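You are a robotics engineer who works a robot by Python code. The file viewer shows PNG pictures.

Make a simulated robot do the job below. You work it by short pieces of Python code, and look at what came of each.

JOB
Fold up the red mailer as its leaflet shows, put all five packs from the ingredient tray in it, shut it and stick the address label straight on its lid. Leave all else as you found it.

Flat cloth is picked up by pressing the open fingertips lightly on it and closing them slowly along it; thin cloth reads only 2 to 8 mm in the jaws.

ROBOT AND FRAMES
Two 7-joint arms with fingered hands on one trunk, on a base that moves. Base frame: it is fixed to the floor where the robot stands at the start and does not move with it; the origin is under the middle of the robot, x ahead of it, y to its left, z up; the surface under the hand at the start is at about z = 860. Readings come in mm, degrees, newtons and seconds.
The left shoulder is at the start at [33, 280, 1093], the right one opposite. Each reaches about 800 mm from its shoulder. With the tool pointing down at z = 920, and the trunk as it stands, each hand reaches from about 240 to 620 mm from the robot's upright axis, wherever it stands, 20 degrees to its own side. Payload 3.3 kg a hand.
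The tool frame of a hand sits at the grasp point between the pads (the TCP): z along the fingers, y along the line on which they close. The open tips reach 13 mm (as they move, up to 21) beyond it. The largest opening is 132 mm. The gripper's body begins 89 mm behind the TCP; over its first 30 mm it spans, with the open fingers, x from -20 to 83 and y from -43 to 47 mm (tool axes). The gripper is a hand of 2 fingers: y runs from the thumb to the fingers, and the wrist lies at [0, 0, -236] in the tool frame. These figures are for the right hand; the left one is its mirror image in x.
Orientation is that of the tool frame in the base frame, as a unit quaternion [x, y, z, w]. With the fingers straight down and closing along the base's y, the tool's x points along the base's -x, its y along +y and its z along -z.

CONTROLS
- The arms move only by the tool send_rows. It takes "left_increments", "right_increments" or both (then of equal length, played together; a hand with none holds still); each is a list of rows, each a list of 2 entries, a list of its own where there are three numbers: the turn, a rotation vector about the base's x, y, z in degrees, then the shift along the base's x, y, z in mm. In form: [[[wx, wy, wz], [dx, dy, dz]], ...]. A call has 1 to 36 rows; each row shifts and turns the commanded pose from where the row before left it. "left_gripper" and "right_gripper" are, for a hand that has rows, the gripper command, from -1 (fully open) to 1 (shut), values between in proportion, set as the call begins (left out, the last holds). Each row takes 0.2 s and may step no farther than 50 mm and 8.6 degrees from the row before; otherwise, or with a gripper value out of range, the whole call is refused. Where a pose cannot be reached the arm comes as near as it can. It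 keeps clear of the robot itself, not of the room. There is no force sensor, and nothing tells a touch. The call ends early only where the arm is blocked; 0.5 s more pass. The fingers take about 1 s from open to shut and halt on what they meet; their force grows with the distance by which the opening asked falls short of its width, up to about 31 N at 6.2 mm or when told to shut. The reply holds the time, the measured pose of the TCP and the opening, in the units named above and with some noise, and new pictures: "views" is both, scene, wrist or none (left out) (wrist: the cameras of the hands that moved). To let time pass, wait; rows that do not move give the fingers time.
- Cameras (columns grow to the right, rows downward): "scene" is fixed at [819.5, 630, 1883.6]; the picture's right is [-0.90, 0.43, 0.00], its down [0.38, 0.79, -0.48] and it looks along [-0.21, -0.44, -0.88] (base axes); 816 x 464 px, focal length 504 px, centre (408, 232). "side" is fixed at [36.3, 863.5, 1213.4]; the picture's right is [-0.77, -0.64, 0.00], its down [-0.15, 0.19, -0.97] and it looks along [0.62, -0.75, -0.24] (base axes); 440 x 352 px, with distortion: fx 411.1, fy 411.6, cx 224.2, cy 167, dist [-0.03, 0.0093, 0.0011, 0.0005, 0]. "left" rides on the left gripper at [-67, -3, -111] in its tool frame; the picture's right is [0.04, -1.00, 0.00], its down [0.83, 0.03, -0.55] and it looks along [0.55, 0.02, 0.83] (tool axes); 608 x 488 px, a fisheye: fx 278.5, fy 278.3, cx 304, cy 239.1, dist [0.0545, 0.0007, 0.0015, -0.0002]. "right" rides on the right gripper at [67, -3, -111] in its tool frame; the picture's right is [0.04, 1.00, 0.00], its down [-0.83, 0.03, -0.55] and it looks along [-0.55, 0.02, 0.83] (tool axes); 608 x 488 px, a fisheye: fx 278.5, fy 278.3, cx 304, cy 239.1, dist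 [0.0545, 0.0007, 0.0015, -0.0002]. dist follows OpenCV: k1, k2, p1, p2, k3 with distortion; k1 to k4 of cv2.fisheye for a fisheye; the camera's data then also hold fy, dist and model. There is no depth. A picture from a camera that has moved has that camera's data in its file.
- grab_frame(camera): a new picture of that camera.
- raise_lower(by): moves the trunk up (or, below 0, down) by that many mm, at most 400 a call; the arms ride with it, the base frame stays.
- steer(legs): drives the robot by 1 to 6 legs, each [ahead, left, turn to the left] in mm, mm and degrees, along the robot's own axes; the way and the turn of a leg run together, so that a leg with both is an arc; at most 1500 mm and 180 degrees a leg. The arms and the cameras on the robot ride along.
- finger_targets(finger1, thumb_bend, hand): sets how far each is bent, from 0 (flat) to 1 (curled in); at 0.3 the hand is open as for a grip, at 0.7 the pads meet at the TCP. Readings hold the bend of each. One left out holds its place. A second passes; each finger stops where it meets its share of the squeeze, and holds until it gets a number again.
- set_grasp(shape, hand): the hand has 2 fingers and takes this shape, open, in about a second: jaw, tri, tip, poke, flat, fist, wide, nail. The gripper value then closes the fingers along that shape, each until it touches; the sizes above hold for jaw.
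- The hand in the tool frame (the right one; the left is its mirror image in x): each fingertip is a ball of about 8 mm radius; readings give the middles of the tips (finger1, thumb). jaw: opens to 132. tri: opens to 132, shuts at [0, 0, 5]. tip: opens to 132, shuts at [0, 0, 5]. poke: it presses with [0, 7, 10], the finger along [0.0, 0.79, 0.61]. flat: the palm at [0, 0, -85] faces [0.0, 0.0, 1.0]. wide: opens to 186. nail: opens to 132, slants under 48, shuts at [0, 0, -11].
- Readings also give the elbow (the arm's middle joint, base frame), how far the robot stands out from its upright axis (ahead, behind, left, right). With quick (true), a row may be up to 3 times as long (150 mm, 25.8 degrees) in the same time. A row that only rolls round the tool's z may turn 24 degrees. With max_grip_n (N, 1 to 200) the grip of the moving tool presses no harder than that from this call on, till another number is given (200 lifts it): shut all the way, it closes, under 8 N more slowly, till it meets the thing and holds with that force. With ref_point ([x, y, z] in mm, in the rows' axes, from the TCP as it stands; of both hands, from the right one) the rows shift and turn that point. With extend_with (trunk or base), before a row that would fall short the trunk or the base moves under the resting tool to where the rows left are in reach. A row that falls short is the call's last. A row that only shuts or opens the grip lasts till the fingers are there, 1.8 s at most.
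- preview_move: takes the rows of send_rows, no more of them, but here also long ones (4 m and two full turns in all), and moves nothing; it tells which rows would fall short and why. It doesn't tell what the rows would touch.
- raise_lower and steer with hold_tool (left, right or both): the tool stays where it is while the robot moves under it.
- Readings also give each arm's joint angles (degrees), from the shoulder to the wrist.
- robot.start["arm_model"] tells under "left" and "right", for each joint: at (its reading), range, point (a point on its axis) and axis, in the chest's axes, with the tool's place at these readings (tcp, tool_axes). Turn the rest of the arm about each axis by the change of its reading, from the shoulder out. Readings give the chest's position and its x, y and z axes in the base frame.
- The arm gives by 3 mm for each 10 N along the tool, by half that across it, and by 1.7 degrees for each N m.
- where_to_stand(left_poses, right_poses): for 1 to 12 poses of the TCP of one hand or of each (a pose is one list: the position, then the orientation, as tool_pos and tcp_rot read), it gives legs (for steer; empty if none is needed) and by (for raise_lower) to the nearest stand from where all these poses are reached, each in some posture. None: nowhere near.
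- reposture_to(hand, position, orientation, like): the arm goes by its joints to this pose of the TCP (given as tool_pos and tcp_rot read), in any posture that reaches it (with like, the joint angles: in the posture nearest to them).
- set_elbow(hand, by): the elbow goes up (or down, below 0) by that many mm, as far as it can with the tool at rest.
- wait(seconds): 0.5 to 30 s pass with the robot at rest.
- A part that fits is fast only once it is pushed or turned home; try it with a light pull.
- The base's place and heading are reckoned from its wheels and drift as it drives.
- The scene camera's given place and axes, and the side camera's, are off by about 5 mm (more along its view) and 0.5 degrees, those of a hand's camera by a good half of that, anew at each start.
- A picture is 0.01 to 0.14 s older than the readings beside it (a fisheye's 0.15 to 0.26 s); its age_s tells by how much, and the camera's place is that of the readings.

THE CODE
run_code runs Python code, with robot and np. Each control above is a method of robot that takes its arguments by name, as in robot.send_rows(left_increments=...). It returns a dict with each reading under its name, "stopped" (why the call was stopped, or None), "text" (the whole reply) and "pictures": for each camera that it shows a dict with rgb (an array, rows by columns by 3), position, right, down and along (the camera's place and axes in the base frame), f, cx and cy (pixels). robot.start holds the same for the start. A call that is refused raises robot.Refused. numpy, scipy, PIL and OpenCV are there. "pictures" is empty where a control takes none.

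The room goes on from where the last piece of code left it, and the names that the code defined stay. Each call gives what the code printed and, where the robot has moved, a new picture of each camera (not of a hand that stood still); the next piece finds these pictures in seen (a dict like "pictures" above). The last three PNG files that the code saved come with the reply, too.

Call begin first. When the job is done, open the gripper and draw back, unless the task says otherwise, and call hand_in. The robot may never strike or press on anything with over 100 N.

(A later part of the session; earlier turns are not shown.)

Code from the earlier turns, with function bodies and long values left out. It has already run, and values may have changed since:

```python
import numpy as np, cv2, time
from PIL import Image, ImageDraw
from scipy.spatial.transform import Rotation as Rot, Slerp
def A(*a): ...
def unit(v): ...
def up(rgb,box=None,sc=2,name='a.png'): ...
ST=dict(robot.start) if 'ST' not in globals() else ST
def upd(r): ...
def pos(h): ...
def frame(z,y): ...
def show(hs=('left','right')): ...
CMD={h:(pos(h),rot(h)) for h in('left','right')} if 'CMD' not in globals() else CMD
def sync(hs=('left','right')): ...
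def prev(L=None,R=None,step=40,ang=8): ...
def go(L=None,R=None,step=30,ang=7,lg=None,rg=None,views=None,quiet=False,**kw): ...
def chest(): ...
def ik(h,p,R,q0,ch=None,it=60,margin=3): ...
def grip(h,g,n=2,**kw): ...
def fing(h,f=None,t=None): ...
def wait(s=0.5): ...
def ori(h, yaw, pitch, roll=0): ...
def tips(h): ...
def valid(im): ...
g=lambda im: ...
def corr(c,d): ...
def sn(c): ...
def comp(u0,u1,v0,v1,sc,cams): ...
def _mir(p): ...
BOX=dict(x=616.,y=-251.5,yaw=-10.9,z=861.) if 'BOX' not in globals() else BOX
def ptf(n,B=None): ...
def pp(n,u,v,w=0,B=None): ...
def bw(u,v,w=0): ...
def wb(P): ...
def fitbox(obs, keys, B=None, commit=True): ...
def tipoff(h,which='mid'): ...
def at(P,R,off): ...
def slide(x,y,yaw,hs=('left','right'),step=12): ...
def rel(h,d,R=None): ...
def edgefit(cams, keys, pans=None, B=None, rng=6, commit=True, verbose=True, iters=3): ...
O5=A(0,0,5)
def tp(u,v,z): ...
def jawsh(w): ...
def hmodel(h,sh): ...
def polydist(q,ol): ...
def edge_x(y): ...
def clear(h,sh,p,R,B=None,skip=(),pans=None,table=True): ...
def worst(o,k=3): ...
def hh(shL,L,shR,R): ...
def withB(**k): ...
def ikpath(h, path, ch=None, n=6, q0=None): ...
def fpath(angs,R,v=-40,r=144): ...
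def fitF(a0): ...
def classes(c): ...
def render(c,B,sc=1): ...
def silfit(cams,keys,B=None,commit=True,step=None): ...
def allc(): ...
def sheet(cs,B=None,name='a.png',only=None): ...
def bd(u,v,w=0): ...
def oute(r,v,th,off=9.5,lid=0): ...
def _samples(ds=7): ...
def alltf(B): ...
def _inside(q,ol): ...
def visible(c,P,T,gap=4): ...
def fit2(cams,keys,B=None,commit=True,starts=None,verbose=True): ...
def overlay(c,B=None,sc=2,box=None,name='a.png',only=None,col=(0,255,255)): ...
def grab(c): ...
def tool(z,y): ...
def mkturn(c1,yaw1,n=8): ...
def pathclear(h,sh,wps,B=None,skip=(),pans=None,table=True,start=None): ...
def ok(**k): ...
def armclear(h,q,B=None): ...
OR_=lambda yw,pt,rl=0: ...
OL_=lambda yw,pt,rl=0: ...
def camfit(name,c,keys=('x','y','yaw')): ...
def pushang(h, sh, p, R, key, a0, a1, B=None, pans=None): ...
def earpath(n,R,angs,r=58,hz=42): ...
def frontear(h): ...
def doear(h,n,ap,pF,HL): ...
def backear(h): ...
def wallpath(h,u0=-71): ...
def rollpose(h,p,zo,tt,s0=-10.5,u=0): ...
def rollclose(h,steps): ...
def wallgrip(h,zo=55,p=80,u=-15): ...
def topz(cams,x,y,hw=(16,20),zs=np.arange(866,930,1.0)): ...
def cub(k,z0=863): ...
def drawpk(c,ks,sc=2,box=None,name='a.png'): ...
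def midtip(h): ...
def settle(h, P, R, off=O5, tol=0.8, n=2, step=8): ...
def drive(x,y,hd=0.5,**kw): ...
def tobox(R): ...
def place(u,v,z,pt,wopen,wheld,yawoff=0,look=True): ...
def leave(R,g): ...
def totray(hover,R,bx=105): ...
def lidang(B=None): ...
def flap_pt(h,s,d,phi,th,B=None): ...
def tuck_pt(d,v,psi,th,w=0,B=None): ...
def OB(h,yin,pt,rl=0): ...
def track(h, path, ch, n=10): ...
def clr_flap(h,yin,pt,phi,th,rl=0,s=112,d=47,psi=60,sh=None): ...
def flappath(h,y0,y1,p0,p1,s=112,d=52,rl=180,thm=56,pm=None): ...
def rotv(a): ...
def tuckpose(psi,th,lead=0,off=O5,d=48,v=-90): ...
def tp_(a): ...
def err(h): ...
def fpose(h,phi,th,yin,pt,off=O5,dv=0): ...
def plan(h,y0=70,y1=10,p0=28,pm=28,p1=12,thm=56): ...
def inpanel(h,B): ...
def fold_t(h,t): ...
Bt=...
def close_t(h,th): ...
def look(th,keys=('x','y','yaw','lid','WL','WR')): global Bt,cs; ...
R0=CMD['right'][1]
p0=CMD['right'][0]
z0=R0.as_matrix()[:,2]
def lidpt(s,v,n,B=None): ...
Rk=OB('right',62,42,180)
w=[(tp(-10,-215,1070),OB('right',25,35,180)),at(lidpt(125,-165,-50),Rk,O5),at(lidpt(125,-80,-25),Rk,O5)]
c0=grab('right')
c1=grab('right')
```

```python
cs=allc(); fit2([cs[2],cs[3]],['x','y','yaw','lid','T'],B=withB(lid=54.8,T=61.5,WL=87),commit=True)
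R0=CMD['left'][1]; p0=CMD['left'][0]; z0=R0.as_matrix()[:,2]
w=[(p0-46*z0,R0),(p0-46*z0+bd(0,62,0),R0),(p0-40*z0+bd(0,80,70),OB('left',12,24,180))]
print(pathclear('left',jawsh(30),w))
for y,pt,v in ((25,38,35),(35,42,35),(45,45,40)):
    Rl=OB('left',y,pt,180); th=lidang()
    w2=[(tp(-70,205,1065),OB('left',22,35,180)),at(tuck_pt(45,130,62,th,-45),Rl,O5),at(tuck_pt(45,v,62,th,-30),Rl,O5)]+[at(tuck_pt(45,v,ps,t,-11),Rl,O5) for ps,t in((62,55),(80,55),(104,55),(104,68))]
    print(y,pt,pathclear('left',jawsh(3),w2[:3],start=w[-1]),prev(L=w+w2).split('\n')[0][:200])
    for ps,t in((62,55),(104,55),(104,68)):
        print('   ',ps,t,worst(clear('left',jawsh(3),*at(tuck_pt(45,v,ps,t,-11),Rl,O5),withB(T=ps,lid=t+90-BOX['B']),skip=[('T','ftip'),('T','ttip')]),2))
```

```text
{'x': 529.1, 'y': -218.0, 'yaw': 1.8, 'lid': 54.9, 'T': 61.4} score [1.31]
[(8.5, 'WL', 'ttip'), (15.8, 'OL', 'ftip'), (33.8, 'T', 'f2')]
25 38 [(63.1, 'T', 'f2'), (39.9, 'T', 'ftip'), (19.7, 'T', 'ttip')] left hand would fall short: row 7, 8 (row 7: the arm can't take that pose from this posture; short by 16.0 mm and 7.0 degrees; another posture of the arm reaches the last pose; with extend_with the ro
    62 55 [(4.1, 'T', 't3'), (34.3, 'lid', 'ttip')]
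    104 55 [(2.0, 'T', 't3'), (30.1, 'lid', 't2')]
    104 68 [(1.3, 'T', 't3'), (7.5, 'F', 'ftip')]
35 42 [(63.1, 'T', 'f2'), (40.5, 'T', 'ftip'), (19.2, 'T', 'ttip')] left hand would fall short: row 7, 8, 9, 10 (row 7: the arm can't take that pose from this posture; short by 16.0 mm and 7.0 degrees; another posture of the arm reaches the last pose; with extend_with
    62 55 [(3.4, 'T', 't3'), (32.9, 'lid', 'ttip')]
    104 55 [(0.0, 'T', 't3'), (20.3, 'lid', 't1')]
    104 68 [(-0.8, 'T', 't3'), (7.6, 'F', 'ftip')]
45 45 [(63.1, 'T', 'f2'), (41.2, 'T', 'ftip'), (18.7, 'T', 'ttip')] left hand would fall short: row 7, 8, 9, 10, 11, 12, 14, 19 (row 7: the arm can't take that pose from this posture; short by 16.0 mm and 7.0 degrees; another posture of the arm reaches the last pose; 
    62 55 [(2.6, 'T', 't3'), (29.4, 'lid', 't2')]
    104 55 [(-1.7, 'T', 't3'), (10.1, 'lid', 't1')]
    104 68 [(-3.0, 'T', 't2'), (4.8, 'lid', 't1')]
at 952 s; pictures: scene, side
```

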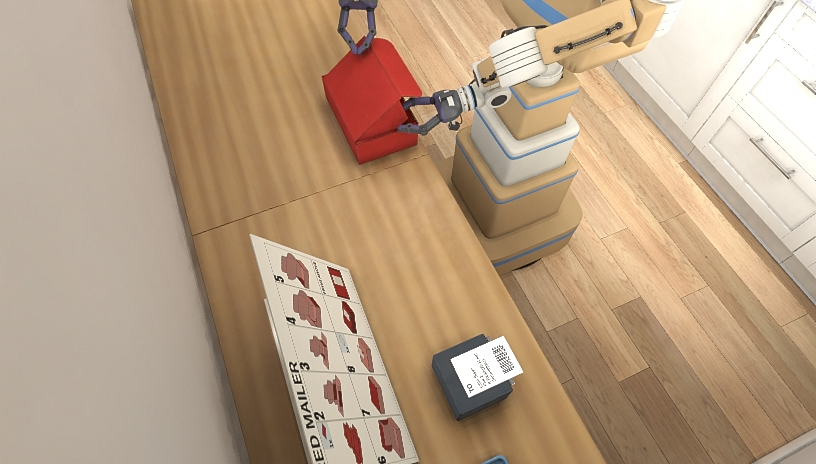

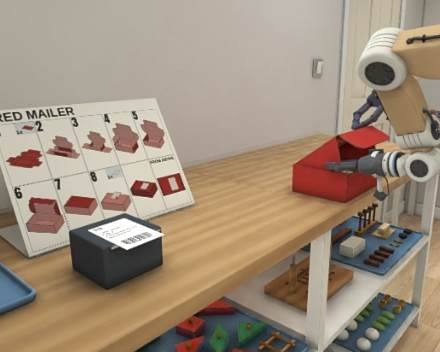

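```python
go(L=w,step=12,ang=5)
w1=[(tp(-20,210,1065),OB('left',25,35,180))]
print(pathclear('left',jawsh(30),w1))
if ok(L=w1): go(L=w1,step=15,lg=1)
th=lidang()
for y,pt,v in ((20,36,40),(28,38,40),(35,36,45)):
    Rl=OB('left',y,pt,180)
    w2=[at(tuck_pt(30,135,62,th,-55),OB('left',y,pt+5,180),O5),at(tuck_pt(45,v,62,th,-30),Rl,O5)]+[at(tuck_pt(45,v,ps,t,-11),Rl,O5) for ps,t in((62,55),(80,55),(104,55),(104,68))]
    print(y,pt,pathclear('left',jawsh(3),w2[:2]),prev(L=w2).split('\n')[0][:200])
```

```text
left err [0.7 0.8 1.1] ang 0.3
left [ 444.1  -23.5 1034.2] z [0.9, -0.16, -0.41] y [-0.18, -0.98, -0.0] w 31.5 J [104, 30, -124, 140, -67, -79, 94] el [267.0, 182.0, 1293.0]
[(48.4, 'T', 'f2')]
left hand would fall short: row 1, 2, 3 (row 1: the arm can't take that pose from this posture; short by 22.0 mm and 5.0 degrees; another posture of the arm reaches the last pose; with extend_with the robot looks for a place from which the rows are in reach)
20 36 [(46.0, 'T', 'f2'), (20.0, 'T', 'ttip')] every row is in reach
28 38 [(47.0, 'T', 'f2'), (19.5, 'T', 'ttip')] left hand would fall short: row 1, 2, 3, 4, 5, 6, 7, 10 (row 1: the arm can't take that pose from this posture; short by 14.0 mm and 5.0 degrees; another posture of the arm reaches the last pose; with
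35 36 [(47.9, 'T', 'f2'), (19.2, 'T', 'ttip')] left hand would fall short: row 1, 2, 3, 4, 5, 6, 7, 10 (row 1: the arm can't take that pose from this posture; short by 16.0 mm and 6.0 degrees; another posture of the arm reaches the last pose; with
at 956 s; pictures: scene, left, side
```

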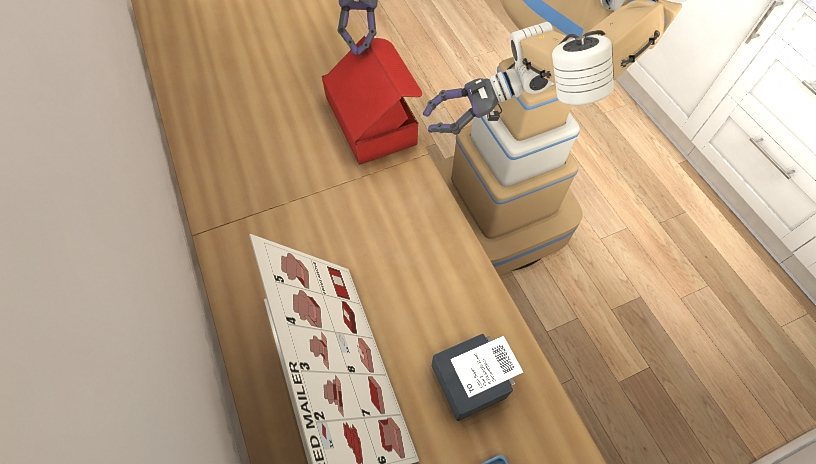

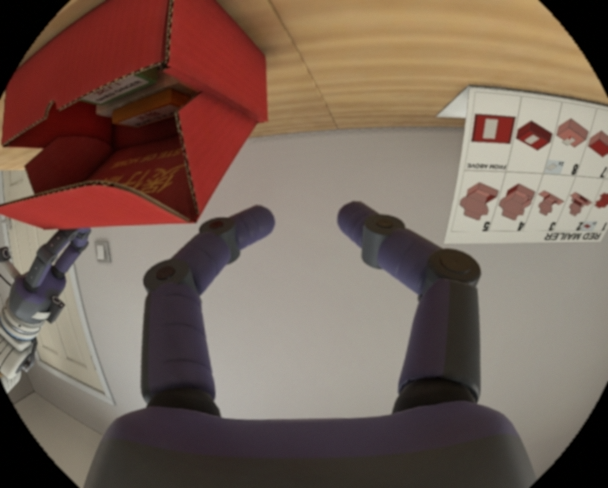

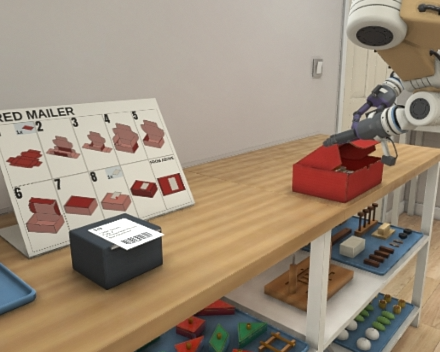

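```python
r=upd(robot.steer(legs=[[-55.,0.,0.]],hold_tool='both')); print(r['stopped']); err('left'); err('right'); sync(); show(); print(ST['robot x, y, heading'],ST['chest position'])
grip('left',1,n=2)
wait(0.5); cs=allc(); fit2([cs[2],cs[3]],['x','y','yaw','lid','T'],commit=True); th=lidang()
def rlid(th,s=128,v=-50,n=-10.5):
    B=withB(lid=th+90-BOX['B']); nn=-ptf('lid',B)[0][:,2]; z=unit(bd(0.08,0.62,-0.78)); y=np.cross(z,nn)
    if y@bd(1,0)>0: y=-y
    return at(lidpt(s,v,n,B),frame(z,y),O5)
for t in (52,55,68,80,90):
    print(t,worst(clear('right',jawsh(3),*rlid(t),withB(lid=t+90-BOX['B'],T=100),skip=[('lid','ftip'),('lid','ttip')]),2))
wr=[rlid(th,v=-75,n=-16),rlid(th,n=-12)]
print(pathclear('right',jawsh(3),wr),prev(R=wr+[rlid(t) for t in (55,68,80,90)]).split('\n')[0][:200])
for y,pt,v in ((15,34,40),(22,36,40),(30,36,45)):
    Rl=OB('left',y,pt,180)
    w2=[at(tuck_pt(30,135,62,th,-55),OB('left',y,pt+3,180),O5),at(tuck_pt(45,v,62,th,-30),Rl,O5)]+[at(tuck_pt(45,v,ps,t,-11),Rl,O5) for ps,t in((62,55),(80,55),(104,55),(104,68))]
    print(y,pt,pathclear('left',jawsh(3),w2[:2]),prev(L=w2).split('\n')[0][:200],[hh(jawsh(3),w2[i],jawsh(3),rlid(t)) for i,t in((2,55),(4,55),(5,68))])
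```

```text
None
left err [1.4 0.3 1.6] rot [ 0.2 -0.1 -0.2] tips [[-0.1, 21.9, 4.9], [0.2, -24.5, 4.3]] bend [0.61, 0.6]
right err [-0.6 -1.5  1.9] rot [ 0.1  0.2 -0. ] tips [[0.3, 6.1, 5.3], [-0.3, -4.5, 3.7]] bend [0.71, 0.7]
left [ 444.8  -24.  1034.7] z [0.9, -0.16, -0.41] y [-0.18, -0.98, -0.0] w 31.5 J [114, 3, -146, 136, -83, -78, 143] el [277.0, 53.0, 1346.0]
right [ 523.  -301.2 1034. ] z [0.32, 0.67, -0.67] y [-0.9, 0.44, 0.0] w 0.0 J [94, 35, -99, 89, -35, 8, -3] el [277.0, -649.0, 1264.0]
[-15.5, -237.7, 1.6] [-8.0, -234.9, 1249.4]
{'x': 527.9, 'y': -218.4, 'yaw': 2.0, 'lid': 54.1, 'T': 61.5} score [1.5]
52 [(3.6, 'lid', 'f3'), (6.2, 'T', 'f2')]
55 [(3.7, 'lid', 'f3'), (6.5, 'T', 'f2')]
68 [(4.1, 'lid', 'f3'), (7.7, 'T', 'f2')]
80 [(4.3, 'lid', 'f3'), (8.4, 'T', 'f2')]
90 [(4.4, 'lid', 'f3'), (8.7, 'T', 'f2')]
[(-3.8, 'T', 'f2'), (3.5, 'lid', 'ttip')] every row is in reach
15 34 [(45.1, 'T', 'f2'), (20.3, 'T', 'ttip')] left hand would fall short: row 1, 2, 3 (row 1: joint 3, 5 at its end (1 is at the shoulder); short by 33.0 mm and 6.0 degrees; another posture of the arm reaches the last pose; with extend_with the r [(73.9, 'f2', 'f2'), (70.2, 'f2', 'f2'), (70.3, 'f2', 'f2')]
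22 36 [(46.0, 'T', 'f2'), (20.0, 'T', 'ttip')] left hand would fall short: row 1, 2, 3, 4, 5, 6, 9 (row 1: joint 3, 5 at its end (1 is at the shoulder); short by 22.0 mm and 5.0 degrees; another posture of the arm reaches the last pose; with exten [(77.0, 'f2', 'f2'), (72.8, 'f2', 'f2'), (72.6, 'f2', 'f2')]
30 36 [(47.0, 'T', 'f2'), (19.5, 'T', 'ttip')] left hand would fall short: row 1, 2, 3, 4, 5, 9 (row 1: joint 3, 5 at its end (1 is at the shoulder); short by 23.0 mm and 7.0 degrees; another posture of the arm reaches the last pose; with extend_w [(84.0, 'f2', 'f2'), (79.6, 'f2', 'f2'), (79.4, 'f2', 'f2')]
at 960 s; pictures: scene, left, side
```

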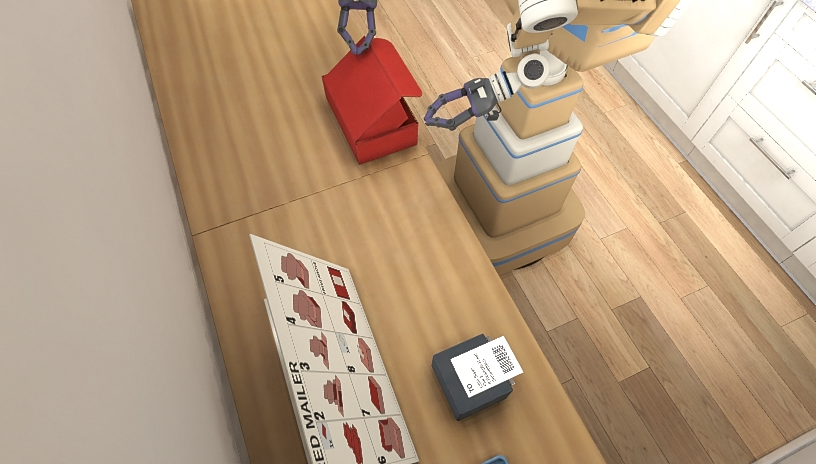

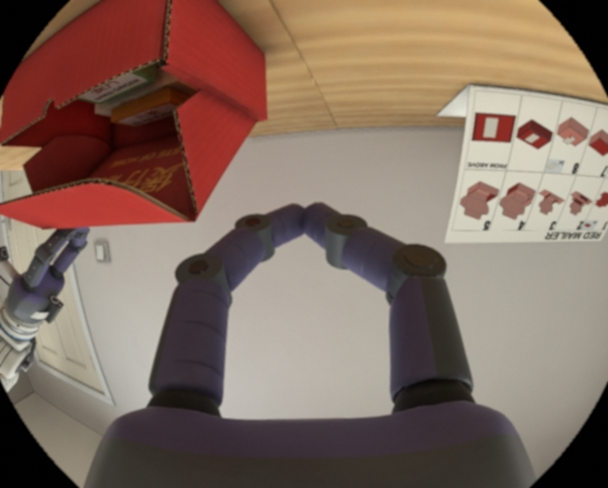

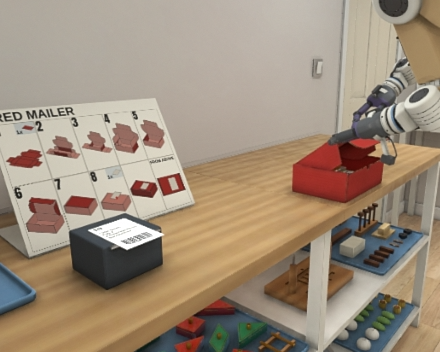

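```python
q0=np.array(ST['left_joint angles']); P0=pos('left')
for dp,y,pt in (((0,0,0),0,35),((0,0,0),5,45),((20,20,20),0,45),((0,30,10),10,45),((30,30,30),10,50),((0,0,0),-10,30)):
    p_=P0+A(*dp); R_=OB('left',y,pt,180)
    q,e,el=ik('left',p_,R_,q0,it=100,margin=8)
    print(dp,y,pt,round(e,1),np.round(q).astype(int).tolist(),pathclear('left',jawsh(3),[(p_,R_)]),prev(L=(p_,R_)).split('\n')[0][:90])
```

```text
(0, 0, 0) 0 35 0.1 [122, 6, -136, 132, -69, -49, 127] [(54.4, 'T', 'f2')] every row is in reach
(0, 0, 0) 5 45 0.0 [124, 22, -130, 129, -55, -36, 95] [(55.3, 'T', 'f2')] left hand would fall short: row 1, 2, 3 (row 1: joint 3, 5 at its end (1 is at the shoulde
(20, 20, 20) 0 45 0.3 [126, 24, -129, 125, -58, -30, 95] [(60.6, 'T', 'f2')] left hand would fall short: row 1, 2, 3 (row 1: joint 3, 5 at its end (1 is at the shoulde
(0, 30, 10) 10 45 0.0 [119, 40, -121, 131, -56, -35, 74] [(64.5, 'T', 'f2')] left hand would fall short: row 1, 2, 3 (row 1: joint 3, 5 at its end (1 is at the shoulde
(30, 30, 30) 10 50 0.0 [125, 36, -124, 119, -52, -20, 69] [(63.2, 'T', 'f2')] left hand would fall short: row 1, 2, 3, 4 (row 1: joint 3, 5 at its end (1 is at the shou
(0, 0, 0) -10 30 13.9 [125, -15, -139, 127, -76, -34, 154] [(49.0, 'T', 'f1')] left hand would fall short: row 1, 2, 3 (row 1: the arm can't take that pose from this pos
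at 960 s; pictures: scene, side
```

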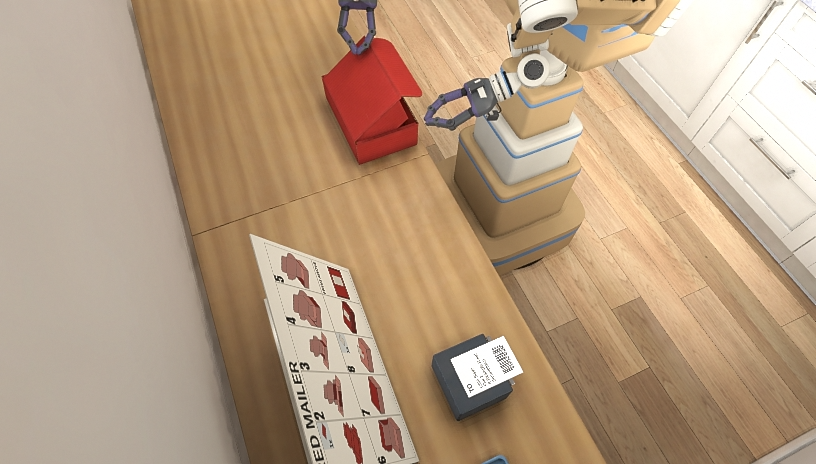

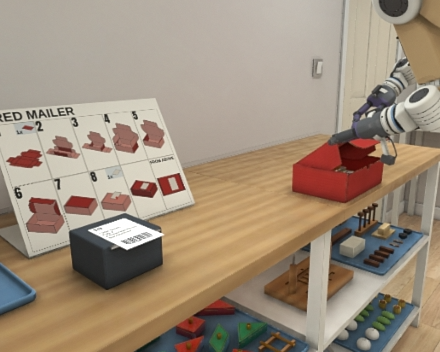

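```python
go(L=(P0,OB('left',0,35,180)),ang=5)
if ok(L=(P0+A(10,0,15),OB('left',5,43,180))): go(L=(P0+A(10,0,15),OB('left',5,43,180)),ang=5)
for y,pt,v in ((10,38,40),(18,38,40),(26,38,45)):
    Rl=OB('left',y,pt,180)
    w2=[at(tuck_pt(30,135,62,th,-55),OB('left',y,pt+5,180),O5),at(tuck_pt(45,v,62,th,-30),Rl,O5)]+[at(tuck_pt(45,v,ps,t,-11),Rl,O5) for ps,t in((62,55),(80,55),(104,55),(104,68))]
    q=np.array(ST['left_joint angles']); o=[]
    for p_,R_ in w2: q,e,el=ik('left',p_,R_,q,it=100,margin=6); o.append(round(e))
    print(y,pt,pathclear('left',jawsh(3),w2[:2]),prev(L=w2).split('\n')[0][:200],o,np.round(q))
```

```text
left err [-3.  -2.1 -0.7] ang 0.2
left [ 441.8  -26.2 1033.9] z [0.82, 0.03, -0.57] y [0.03, -1.0, 0.0] w 0.0 J [122, 4, -135, 134, -72, -49, 132] el [257.0, 55.0, 1389.0]
left err [-1.1 -0.8  0.3] ang 0.2
left [ 453.7  -24.9 1049.9] z [0.73, -0.04, -0.68] y [-0.05, -1.0, -0.0] w 0.0 J [124, 23, -127, 130, -59, -36, 97] el [234.0, 144.0, 1390.0]
10 38 [(47.8, 'T', 'f2'), (20.6, 'T', 'ttip')] every row is in reach [0, 0, 0, 0, 0, 0] [ 108.  -15. -131.  108.  -62.  -45.  116.]
18 38 [(48.9, 'T', 'f2'), (20.2, 'T', 'ttip')] every row is in reach [0, 0, 0, 0, 0, 0] [ 106.   -4. -130.  112.  -50.  -52.   95.]
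26 38 [(50.0, 'T', 'f2'), (19.8, 'T', 'ttip')] every row is in reach [0, 0, 0, 0, 0, 0] [ 103.    9. -129.  115.  -31.  -53.   64.]
at 963 s; pictures: scene, left, side
```

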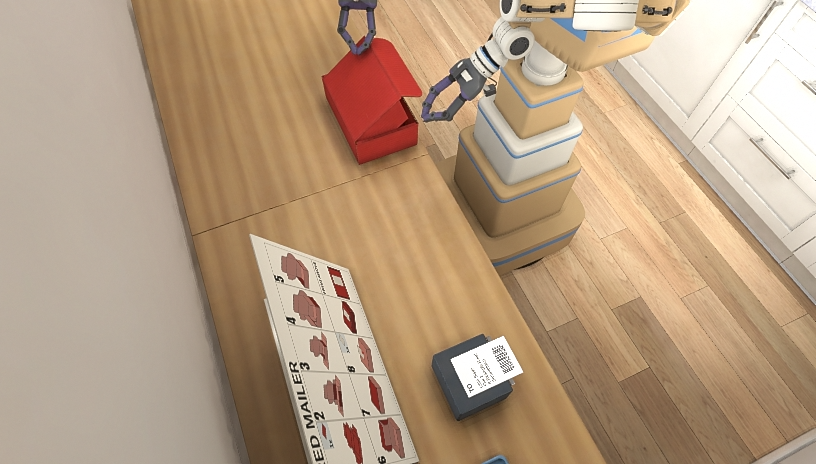

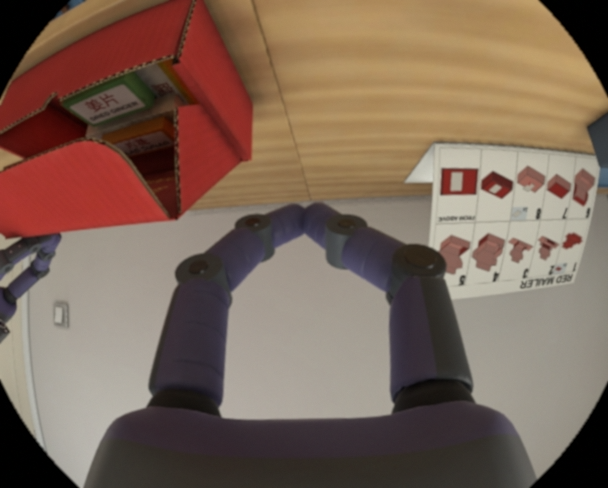

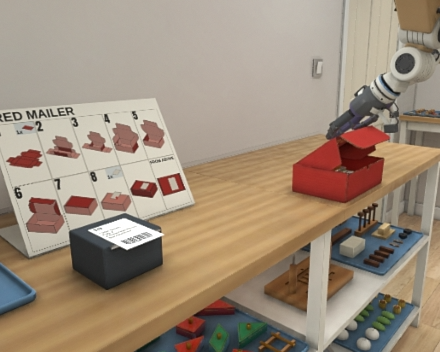

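```python
go(R=[rel('right',[8,0,11]),rlid(th,v=-70,n=-30)],step=8,ang=6,quiet=True); wait(1)
cs=allc(); B2=fit2([cs[2],cs[3]],['x','y','yaw','lid','T'],commit=False,starts=[{},{'lid':47}]); print('free lid',lidang(B2))
go(R=[rlid(th-4,v=-45,n=-18),rlid(55,v=-45)],step=6,quiet=True); err('right')
Rl=OB('left',20,38,180)
w2=[at(tuck_pt(30,135,62,55,-55),OB('left',18,43,180),O5),at(tuck_pt(45,35,62,55,-30),Rl,O5)]
assert ok(L=w2); go(L=w2,step=15); wait(0.5)
cs=allc(); fit2([cs[2],cs[3]],['x','y','yaw','lid','T','F'],commit=True,starts=[{},{'lid':58}])
Image.fromarray(np.hstack([overlay(c,None,1.5,None,None) for c in (cs[3],cs[2])])).save('a.png')
```

```text
{'x': 529.0, 'y': -217.6, 'yaw': 1.9, 'lid': 55.3, 'T': 60.9} score [1.11, 1.11]
free lid 52.30000000000001
right err [-0.7  2.3 -0.4] rot [-0.1 -0.1 -0.2] tips [[0.0, 6.4, 4.9], [0.3, -5.1, 4.7]] bend [0.7, 0.7]
left err [-2.1 -2.  -0.7] ang 0.3
left [ 423.  -187.6 1035.8] z [0.75, -0.24, -0.62] y [-0.31, -0.95, 0.0] w 0.0 J [119, -3, -119, 124, -64, -43, 107] el [262.0, 15.0, 1375.0]
{'x': 529.2, 'y': -219.0, 'yaw': 1.6, 'lid': 58.6, 'T': 60.5, 'F': 87.7} score [1.45, 1.45]
at 972 s; pictures: scene, right, left, side, a.png
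```

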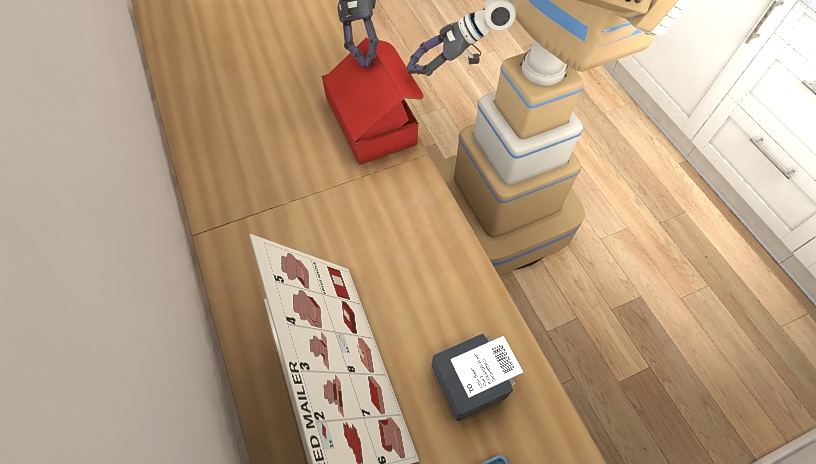

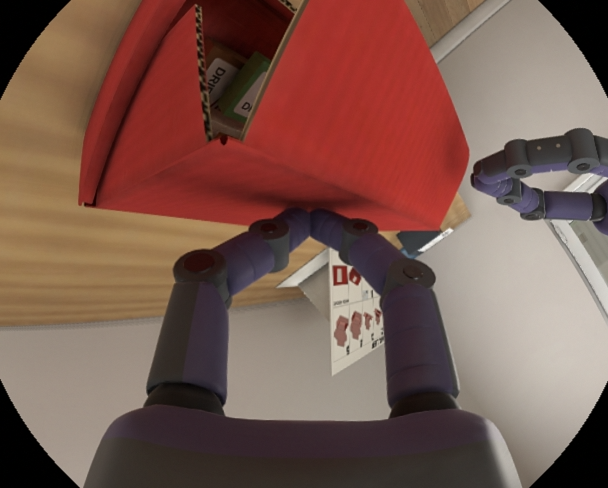

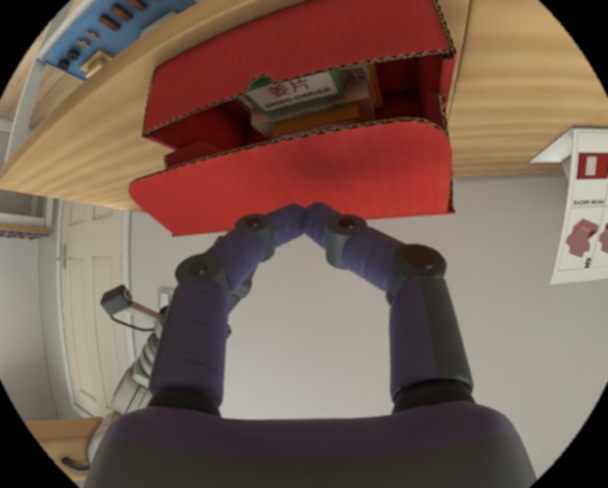

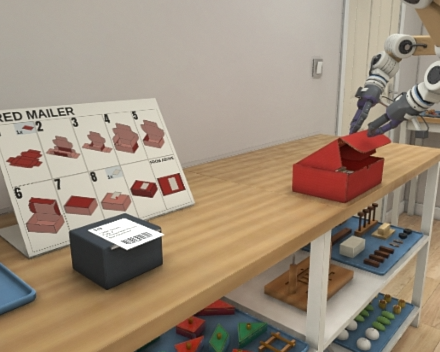

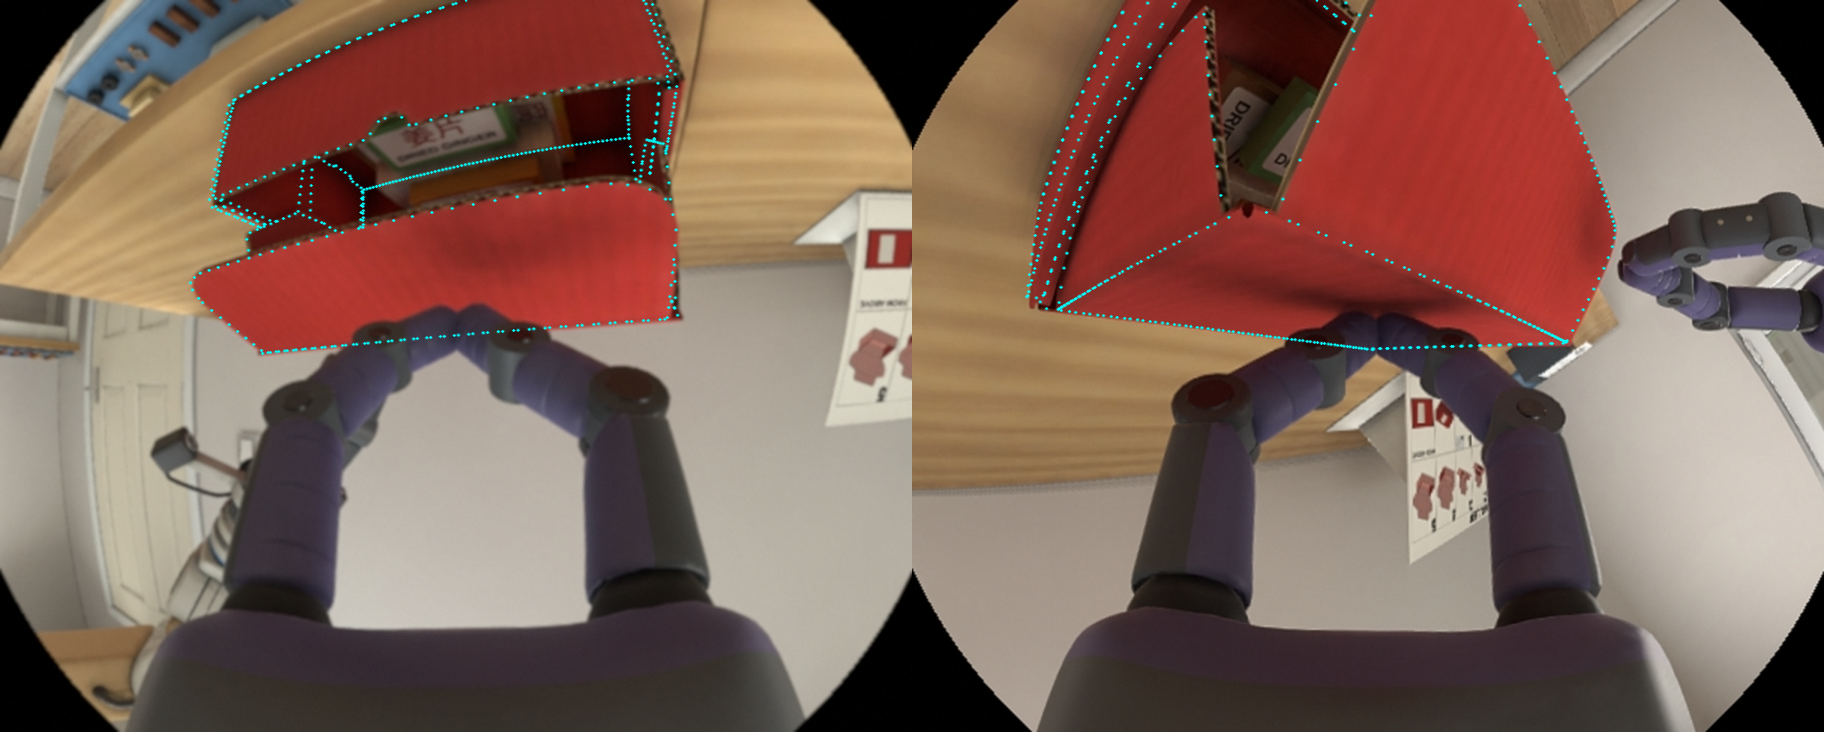

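```python
def ltuck(ps,t,d=46,n=-11): return at(tuck_pt(d,35,ps,t,n),Rl,O5)
th=lidang()
def look2(**k):
    global cs,Bt
    wait(0.5); err('left'); err('right'); cs=allc()
    Bt=fit2([cs[2],cs[3]],['x','y','yaw','lid','T'],B={**BOX,**k},commit=False,starts=[{},{'T':k.get('T',90)-8},{'x':BOX['x']+5}])
    tip=wb_(pp('T',384,0,0,Bt),Bt); print('theta',lidang(Bt),'tuck tip',tip,'wall top',wb_(pp('F',-156,50,0,Bt),Bt))
    Image.fromarray(np.hstack([overlay(c,Bt,1.5,None,None) for c in (cs[3],cs[2])])).save('a.png')
    up(cs[1],(270,100,420,215),6,'b.png')
def wb_(P,B): R,t=ptf('base',B); return (np.array(P,float)-t)@R
go(L=[ltuck(ps,th) for ps in (60,68,76,84,92)],step=5,quiet=True); look2(T=90)
```

```text
left err [-1.9 -1.1 -0.2] rot [-0.   0.1  0.2] tips [[0.0, 4.6, 4.8], [0.5, -4.9, 4.7]] bend [0.71, 0.7]
right err [-0.5  2.3 -1.7] rot [-0.1 -0.1 -0.2] tips [[0.0, 5.6, 4.7], [0.3, -4.3, 3.3]] bend [0.71, 0.7]
{'x': 535.3, 'y': -219.6, 'yaw': 0.2, 'lid': 61.6, 'T': 81.4} score [1.49, 1.49, 1.49]
theta 58.599999999999994 tuck tip [-95.2  -0.  103.5] wall top [-83.1  50.   75.9]
at 975 s; pictures: scene, left, side, a.png, b.png
```

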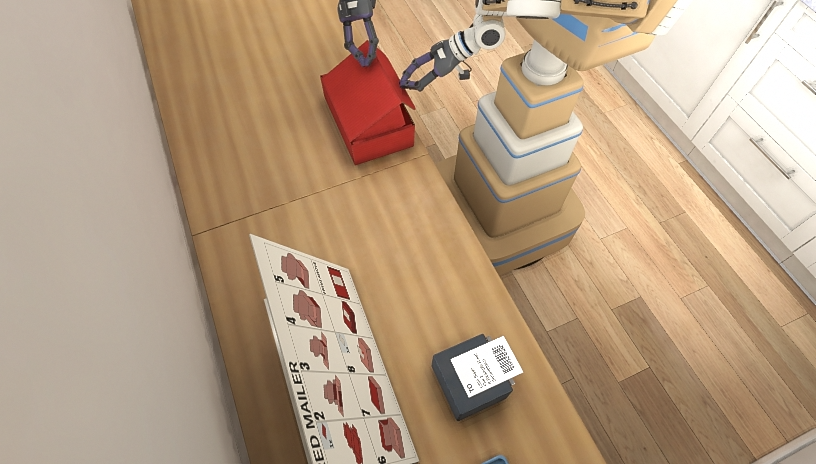

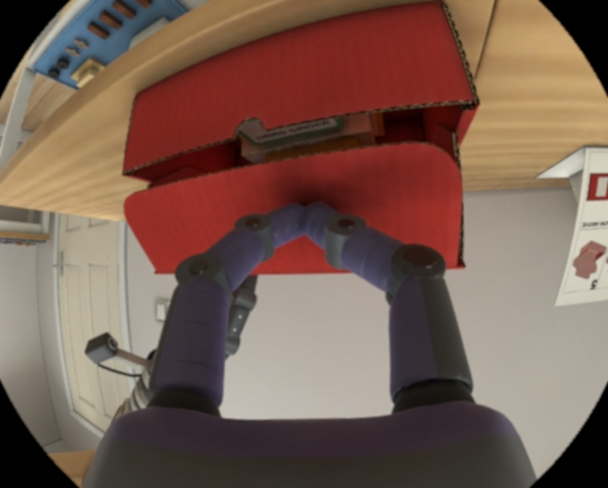

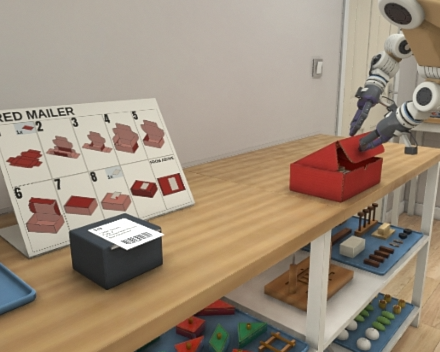

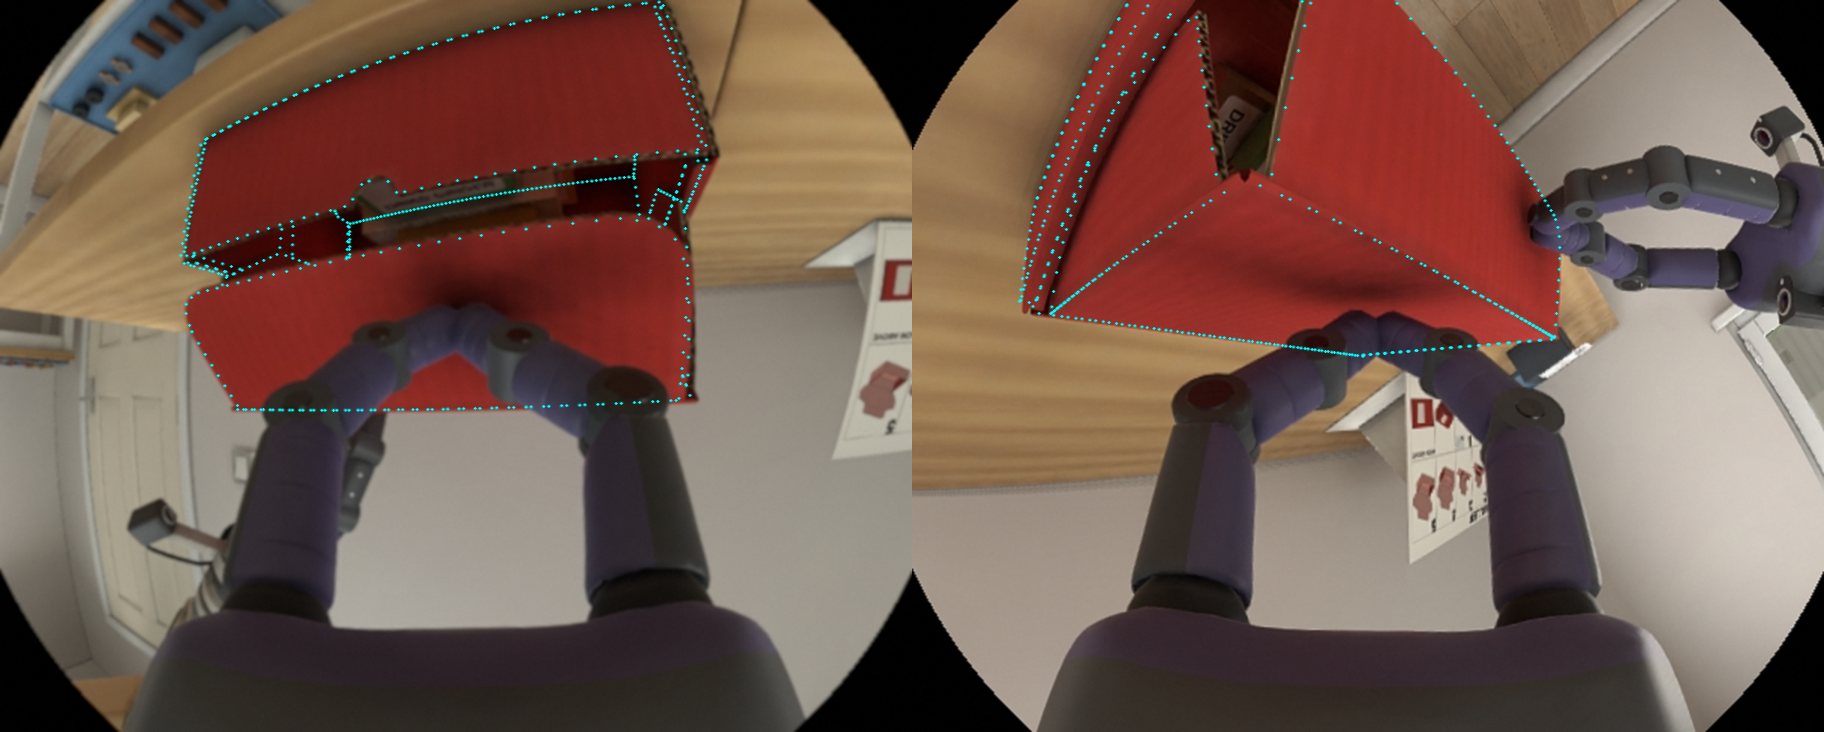

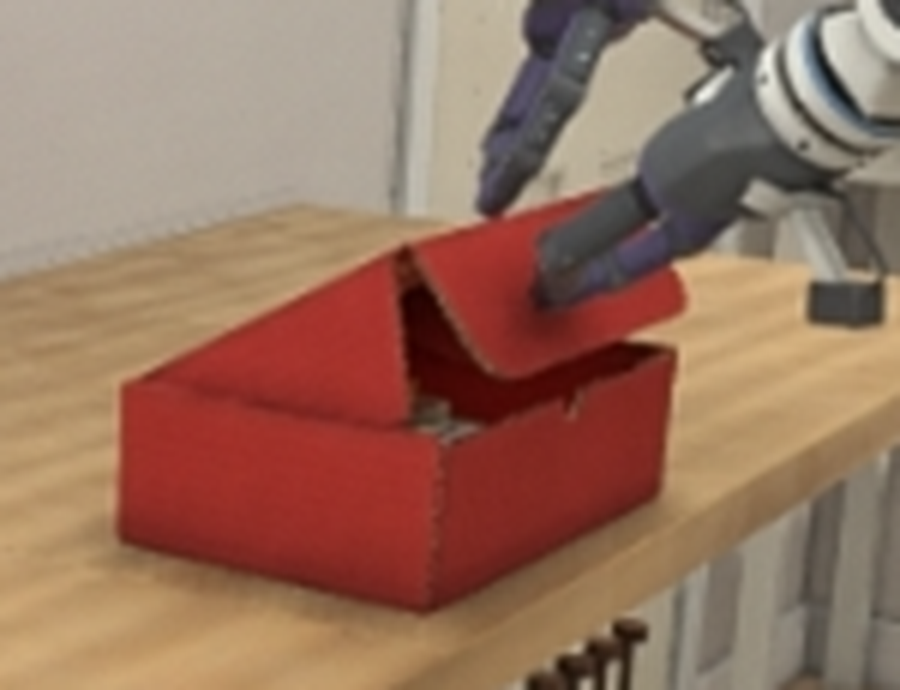

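```python
BOX.update(Bt)
q0=np.array(ST['right_joint angles'])
for dbx in (0,45):
  ch=chest(); ch=(ch[0]+A(dbx,0,0),ch[1])
  for v in (-40,-75):
    for y,pt,rl in ((60,50,180),(70,35,180),(75,50,180),(70,35,90),(80,30,90),(60,60,130),(70,45,120)):
        R_=OB('right',y,pt,rl); p_,_=at(bw(94,v,58),R_,O5)
        q,e,el=ik('right',p_,R_,q0,ch,it=80,margin=4)
        print(dbx,v,y,pt,rl,round(e),np.round(q).astype(int).tolist(),worst(clear('right',jawsh(3),p_,R_,skip=[('B','ftip'),('B','ttip')]),1))
```

```text
0 -40 60 50 180 4 [81, -6, -143, 16, -2, 43, 23] [(-9.2, 'lid', 'f1')]
0 -40 70 35 180 139 [73, -2, -121, 14, 0, 53, -2] [(-9.4, 'lid', 'f1')]
0 -40 75 50 180 161 [80, -6, -140, 17, 0, 57, 10] [(-10.0, 'lid', 'f1')]
0 -40 70 35 90 30 [69, -10, -121, 6, 0, 62, -92] [(-9.2, 'SR', 'f1')]
0 -40 80 30 90 184 [67, -11, -116, 6, 0, 79, -101] [(-10.6, 'OR', 'f1')]
0 -40 60 60 130 58 [72, -19, -143, 6, -26, 64, -42] [(-8.6, 'lid', 'f1')]
0 -40 70 45 120 204 [72, -10, -135, 6, 0, 62, -51] [(-10.5, 'lid', 'f1')]
0 -75 60 50 180 0 [81, -4, -132, 12, -14, 46, 6] [(-9.2, 'lid', 'f1')]
0 -75 70 35 180 20 [72, 0, -120, 6, 0, 57, -4] [(-9.3, 'WR', 'f1')]
0 -75 75 50 180 120 [74, -7, -140, 6, 0, 66, 7] [(-10.0, 'lid', 'f1')]
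0 -75 70 35 90 16 [79, 11, -121, 31, 0, 42, -94] [(-9.0, 'B', 'f2')]
0 -75 80 30 90 179 [67, -8, -115, 6, 0, 82, -103] [(-5.7, 'B', 'f2')]
0 -75 60 60 130 22 [82, -9, -143, 8, -17, 54, -36] [(-8.5, 'WR', 'f1')]
0 -75 70 45 120 17 [85, 6, -134, 31, 0, 42, -54] [(-10.9, 'IR', 'f1')]
45 -40 60 50 180 0 [85, 9, -109, 49, -32, 17, -7] [(-9.2, 'lid', 'f1')]
45 -40 70 35 180 0 [77, 13, -104, 42, -18, 32, -21] [(-9.4, 'lid', 'f1')]
45 -40 75 50 180 0 [82, -4, -125, 16, -24, 50, -13] [(-10.0, 'lid', 'f1')]
45 -40 70 35 90 0 [81, 12, -126, 44, 5, 33, -88] [(-9.2, 'SR', 'f1')]
45 -40 80 30 90 30 [74, 7, -116, 23, 0, 54, -103] [(-10.6, 'OR', 'f1')]
45 -40 60 60 130 0 [92, -4, -132, 37, -27, 33, -40] [(-8.6, 'lid', 'f1')]
45 -40 70 45 120 0 [86, 7, -125, 42, -11, 34, -61] [(-10.5, 'lid', 'f1')]
45 -75 60 50 180 0 [86, 15, -108, 53, -32, 17, -9] [(-9.2, 'lid', 'f1')]
45 -75 70 35 180 0 [77, 18, -104, 44, -19, 34, -23] [(-9.3, 'WR', 'f1')]
45 -75 75 50 180 0 [84, 3, -120, 25, -28, 47, -20] [(-10.0, 'lid', 'f1')]
45 -75 70 35 90 0 [82, 17, -126, 46, 5, 35, -91] [(-9.0, 'B', 'f2')]
45 -75 80 30 90 8 [70, 2, -115, 6, 0, 67, -104] [(-5.7, 'B', 'f2')]
45 -75 60 60 130 0 [93, 3, -130, 44, -27, 30, -43] [(-8.5, 'WR', 'f1')]
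45 -75 70 45 120 0 [87, 13, -125, 45, -11, 35, -64] [(-10.9, 'IR', 'f1')]
at 975 s; pictures: none, as the robot has not moved
```

```python
def rpress(th,s,v,n,y,pt,dr=0):
    B=withB(lid=th+90-BOX['B']); nn=-ptf('lid',B)[0][:,2]; z=OB('right',y,pt).as_matrix()[:,2]; yy=np.cross(z,nn)
    if yy@bd(1,0)>0: yy=-yy
    return at(lidpt(s,v,n,B),frame(z,yy)*Rot.from_euler('z',dr,degrees=True),O5)
for v in (-20,-45):
    for y,pt in ((45,55),(55,52),(60,55),(65,48),(50,62)):
        p_,R_=rpress(59,24,v,-10.5,y,pt); q,e,el=ik('right',p_,R_,q0,it=80,margin=4)
        print(v,y,pt,round(e),np.round(q).astype(int).tolist(),worst(clear('right',jawsh(3),p_,R_,skip=[('lid','ftip'),('lid','ttip'),('lid','f3'),('lid','t3')]),2),hh(jawsh(3),ltuck(104,60),jawsh(3),(p_,R_)))
```

```text
-20 45 55 0 [89, -1, -102, 39, -46, 8, 28] [(-9.4, 'lid', 'cam'), (-3.7, 'T', 'cam')] (92.5, 'f2', 'cam')
-20 55 52 0 [88, 0, -102, 36, -43, 17, 21] [(-9.3, 'lid', 'cam'), (-4.7, 'WR', 'cam')] (102.5, 'ftip', 'f1')
-20 60 55 0 [88, -10, -119, 16, -39, 38, 26] [(0.6, 'lid', 'cam'), (2.4, 'WR', 'cam')] (105.1, 'ftip', 'f1')
-20 65 48 0 [86, -2, -107, 25, -38, 33, 15] [(-8.4, 'WR', 'cam'), (-8.4, 'lid', 'cam')] (104.5, 'ftip', 'f1')
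-20 50 62 0 [90, -17, -139, 15, -33, 44, 50] [(6.2, 'lid', 'f2'), (10.8, 'T', 'cam')] (100.6, 'f2', 'cam')
-45 45 55 0 [89, 4, -100, 46, -46, 6, 27] [(-9.4, 'lid', 'cam'), (-9.3, 'WR', 'cam')] (110.3, 'ftip', 'f1')
-45 55 52 0 [88, 6, -101, 42, -43, 15, 20] [(-2.2, 'WR', 'cam'), (-2.2, 'lid', 'cam')] (112.3, 'ftip', 'f1')
-45 60 55 0 [89, -4, -110, 24, -44, 31, 19] [(5.6, 'lid', 'f2'), (6.2, 'WR', 'cam')] (114.7, 'ftip', 'f1')
-45 65 48 0 [87, 4, -104, 31, -39, 30, 12] [(4.8, 'lid', 'f2'), (11.8, 'WR', 'cam')] (115.8, 'ftip', 'f1')
-45 50 62 0 [91, -13, -126, 17, -44, 37, 34] [(6.2, 'lid', 'f2'), (8.6, 'WR', 'cam')] (114.4, 'ftip', 'f1')
at 975 s; pictures: none, as the robot has not moved
```

```python
Rl=OB('left',26,38,180)
def ltuck(ps,t,d=47,n=-11): return at(tuck_pt(d,2,ps,t,n),Rl,O5)
th=lidang()
go(L=[at(tuck_pt(46,35,70,th,-14),CMD['left'][1],O5),at(tuck_pt(46,30,60,th,-28),CMD['left'][1],O5)],step=7,quiet=True)
wait(0.5); cs=allc(); fit2([cs[2],cs[3]],['x','y','yaw','lid','T'],B=withB(T=62),commit=True); th=lidang(); print(th)
wl=[ltuck(61,th,n=-26)]; wr=[rpress(th,110,-50,-24,75,52),rpress(th,24,-50,-22,62,52)]
print(pathclear('right',jawsh(3),wr),prev(L=wl+[ltuck(ps,t) for ps,t in((62,58),(85,58),(106,58),(106,69))],R=wr+[rpress(th,24,-50,-7,62,52)]).split('\n')[0][:200])
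go(L=wl,R=wr,step=12); err('right'); e0=pos('right')-CMD['right'][0]
for n in (-15,-12.5,-10.5,-9):
    go(R=rpress(th,24,-50,n,62,52),step=4,quiet=True); nn=-ptf('lid')[0][:,2]
    print(n,'meas n',round(float((midtip('right')-lidpt(24,-50,0))@nn),1),'give',round(float((pos('right')-CMD['right'][0]-e0)@nn),1))
wait(0.5); cs=allc(); Bt=fit2([cs[2],cs[3]],['x','y','yaw','lid','T'],commit=False)
Image.fromarray(np.hstack([overlay(c,Bt,1.5,None,None) for c in (cs[3],cs[2])])).save('a.png')
```

```text
{'x': 535.4, 'y': -219.8, 'yaw': 0.1, 'lid': 59.8, 'T': 61.4} score [1.45]
56.80000000000001
[(6.9, 'lid', 'ttip'), (13.4, 'lid', 'ttip')] every row is in reach
left err [-2.9 -1.5 -0.3] ang 0.2
right err [-0.8  2.2 -0.1] ang 0.4
left [ 428.3 -217.8 1026.9] z [0.71, -0.34, -0.62] y [-0.43, -0.9, -0.0] w 0.0 J [115, 0, -120, 120, -51, -44, 87] el [269.0, 32.0, 1358.0]
right [ 609.2 -270.2  972.8] z [0.29, 0.54, -0.79] y [-0.53, 0.78, 0.34] w 0.0 J [90, 1, -106, 30, -44, 29, 17] el [305.0, -482.0, 1239.0]
right err [-0.8  2.2 -0.1] rot [-0.3 -0.1 -0.1] tips [[0.0, 5.6, 4.7], [0.3, -4.3, 3.3]] bend [0.71, 0.7]
-15 meas n 13.4 give -1.5
-12.5 meas n 11.7 give -0.7
-10.5 meas n 9.8 give -0.6
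-9 meas n 9.6 give 0.8
{'x': 534.1, 'y': -218.6, 'yaw': 0.3, 'lid': 56.7, 'T': 62.4} score [1.5]
at 983 s; pictures: scene, right, left, side, a.png
```

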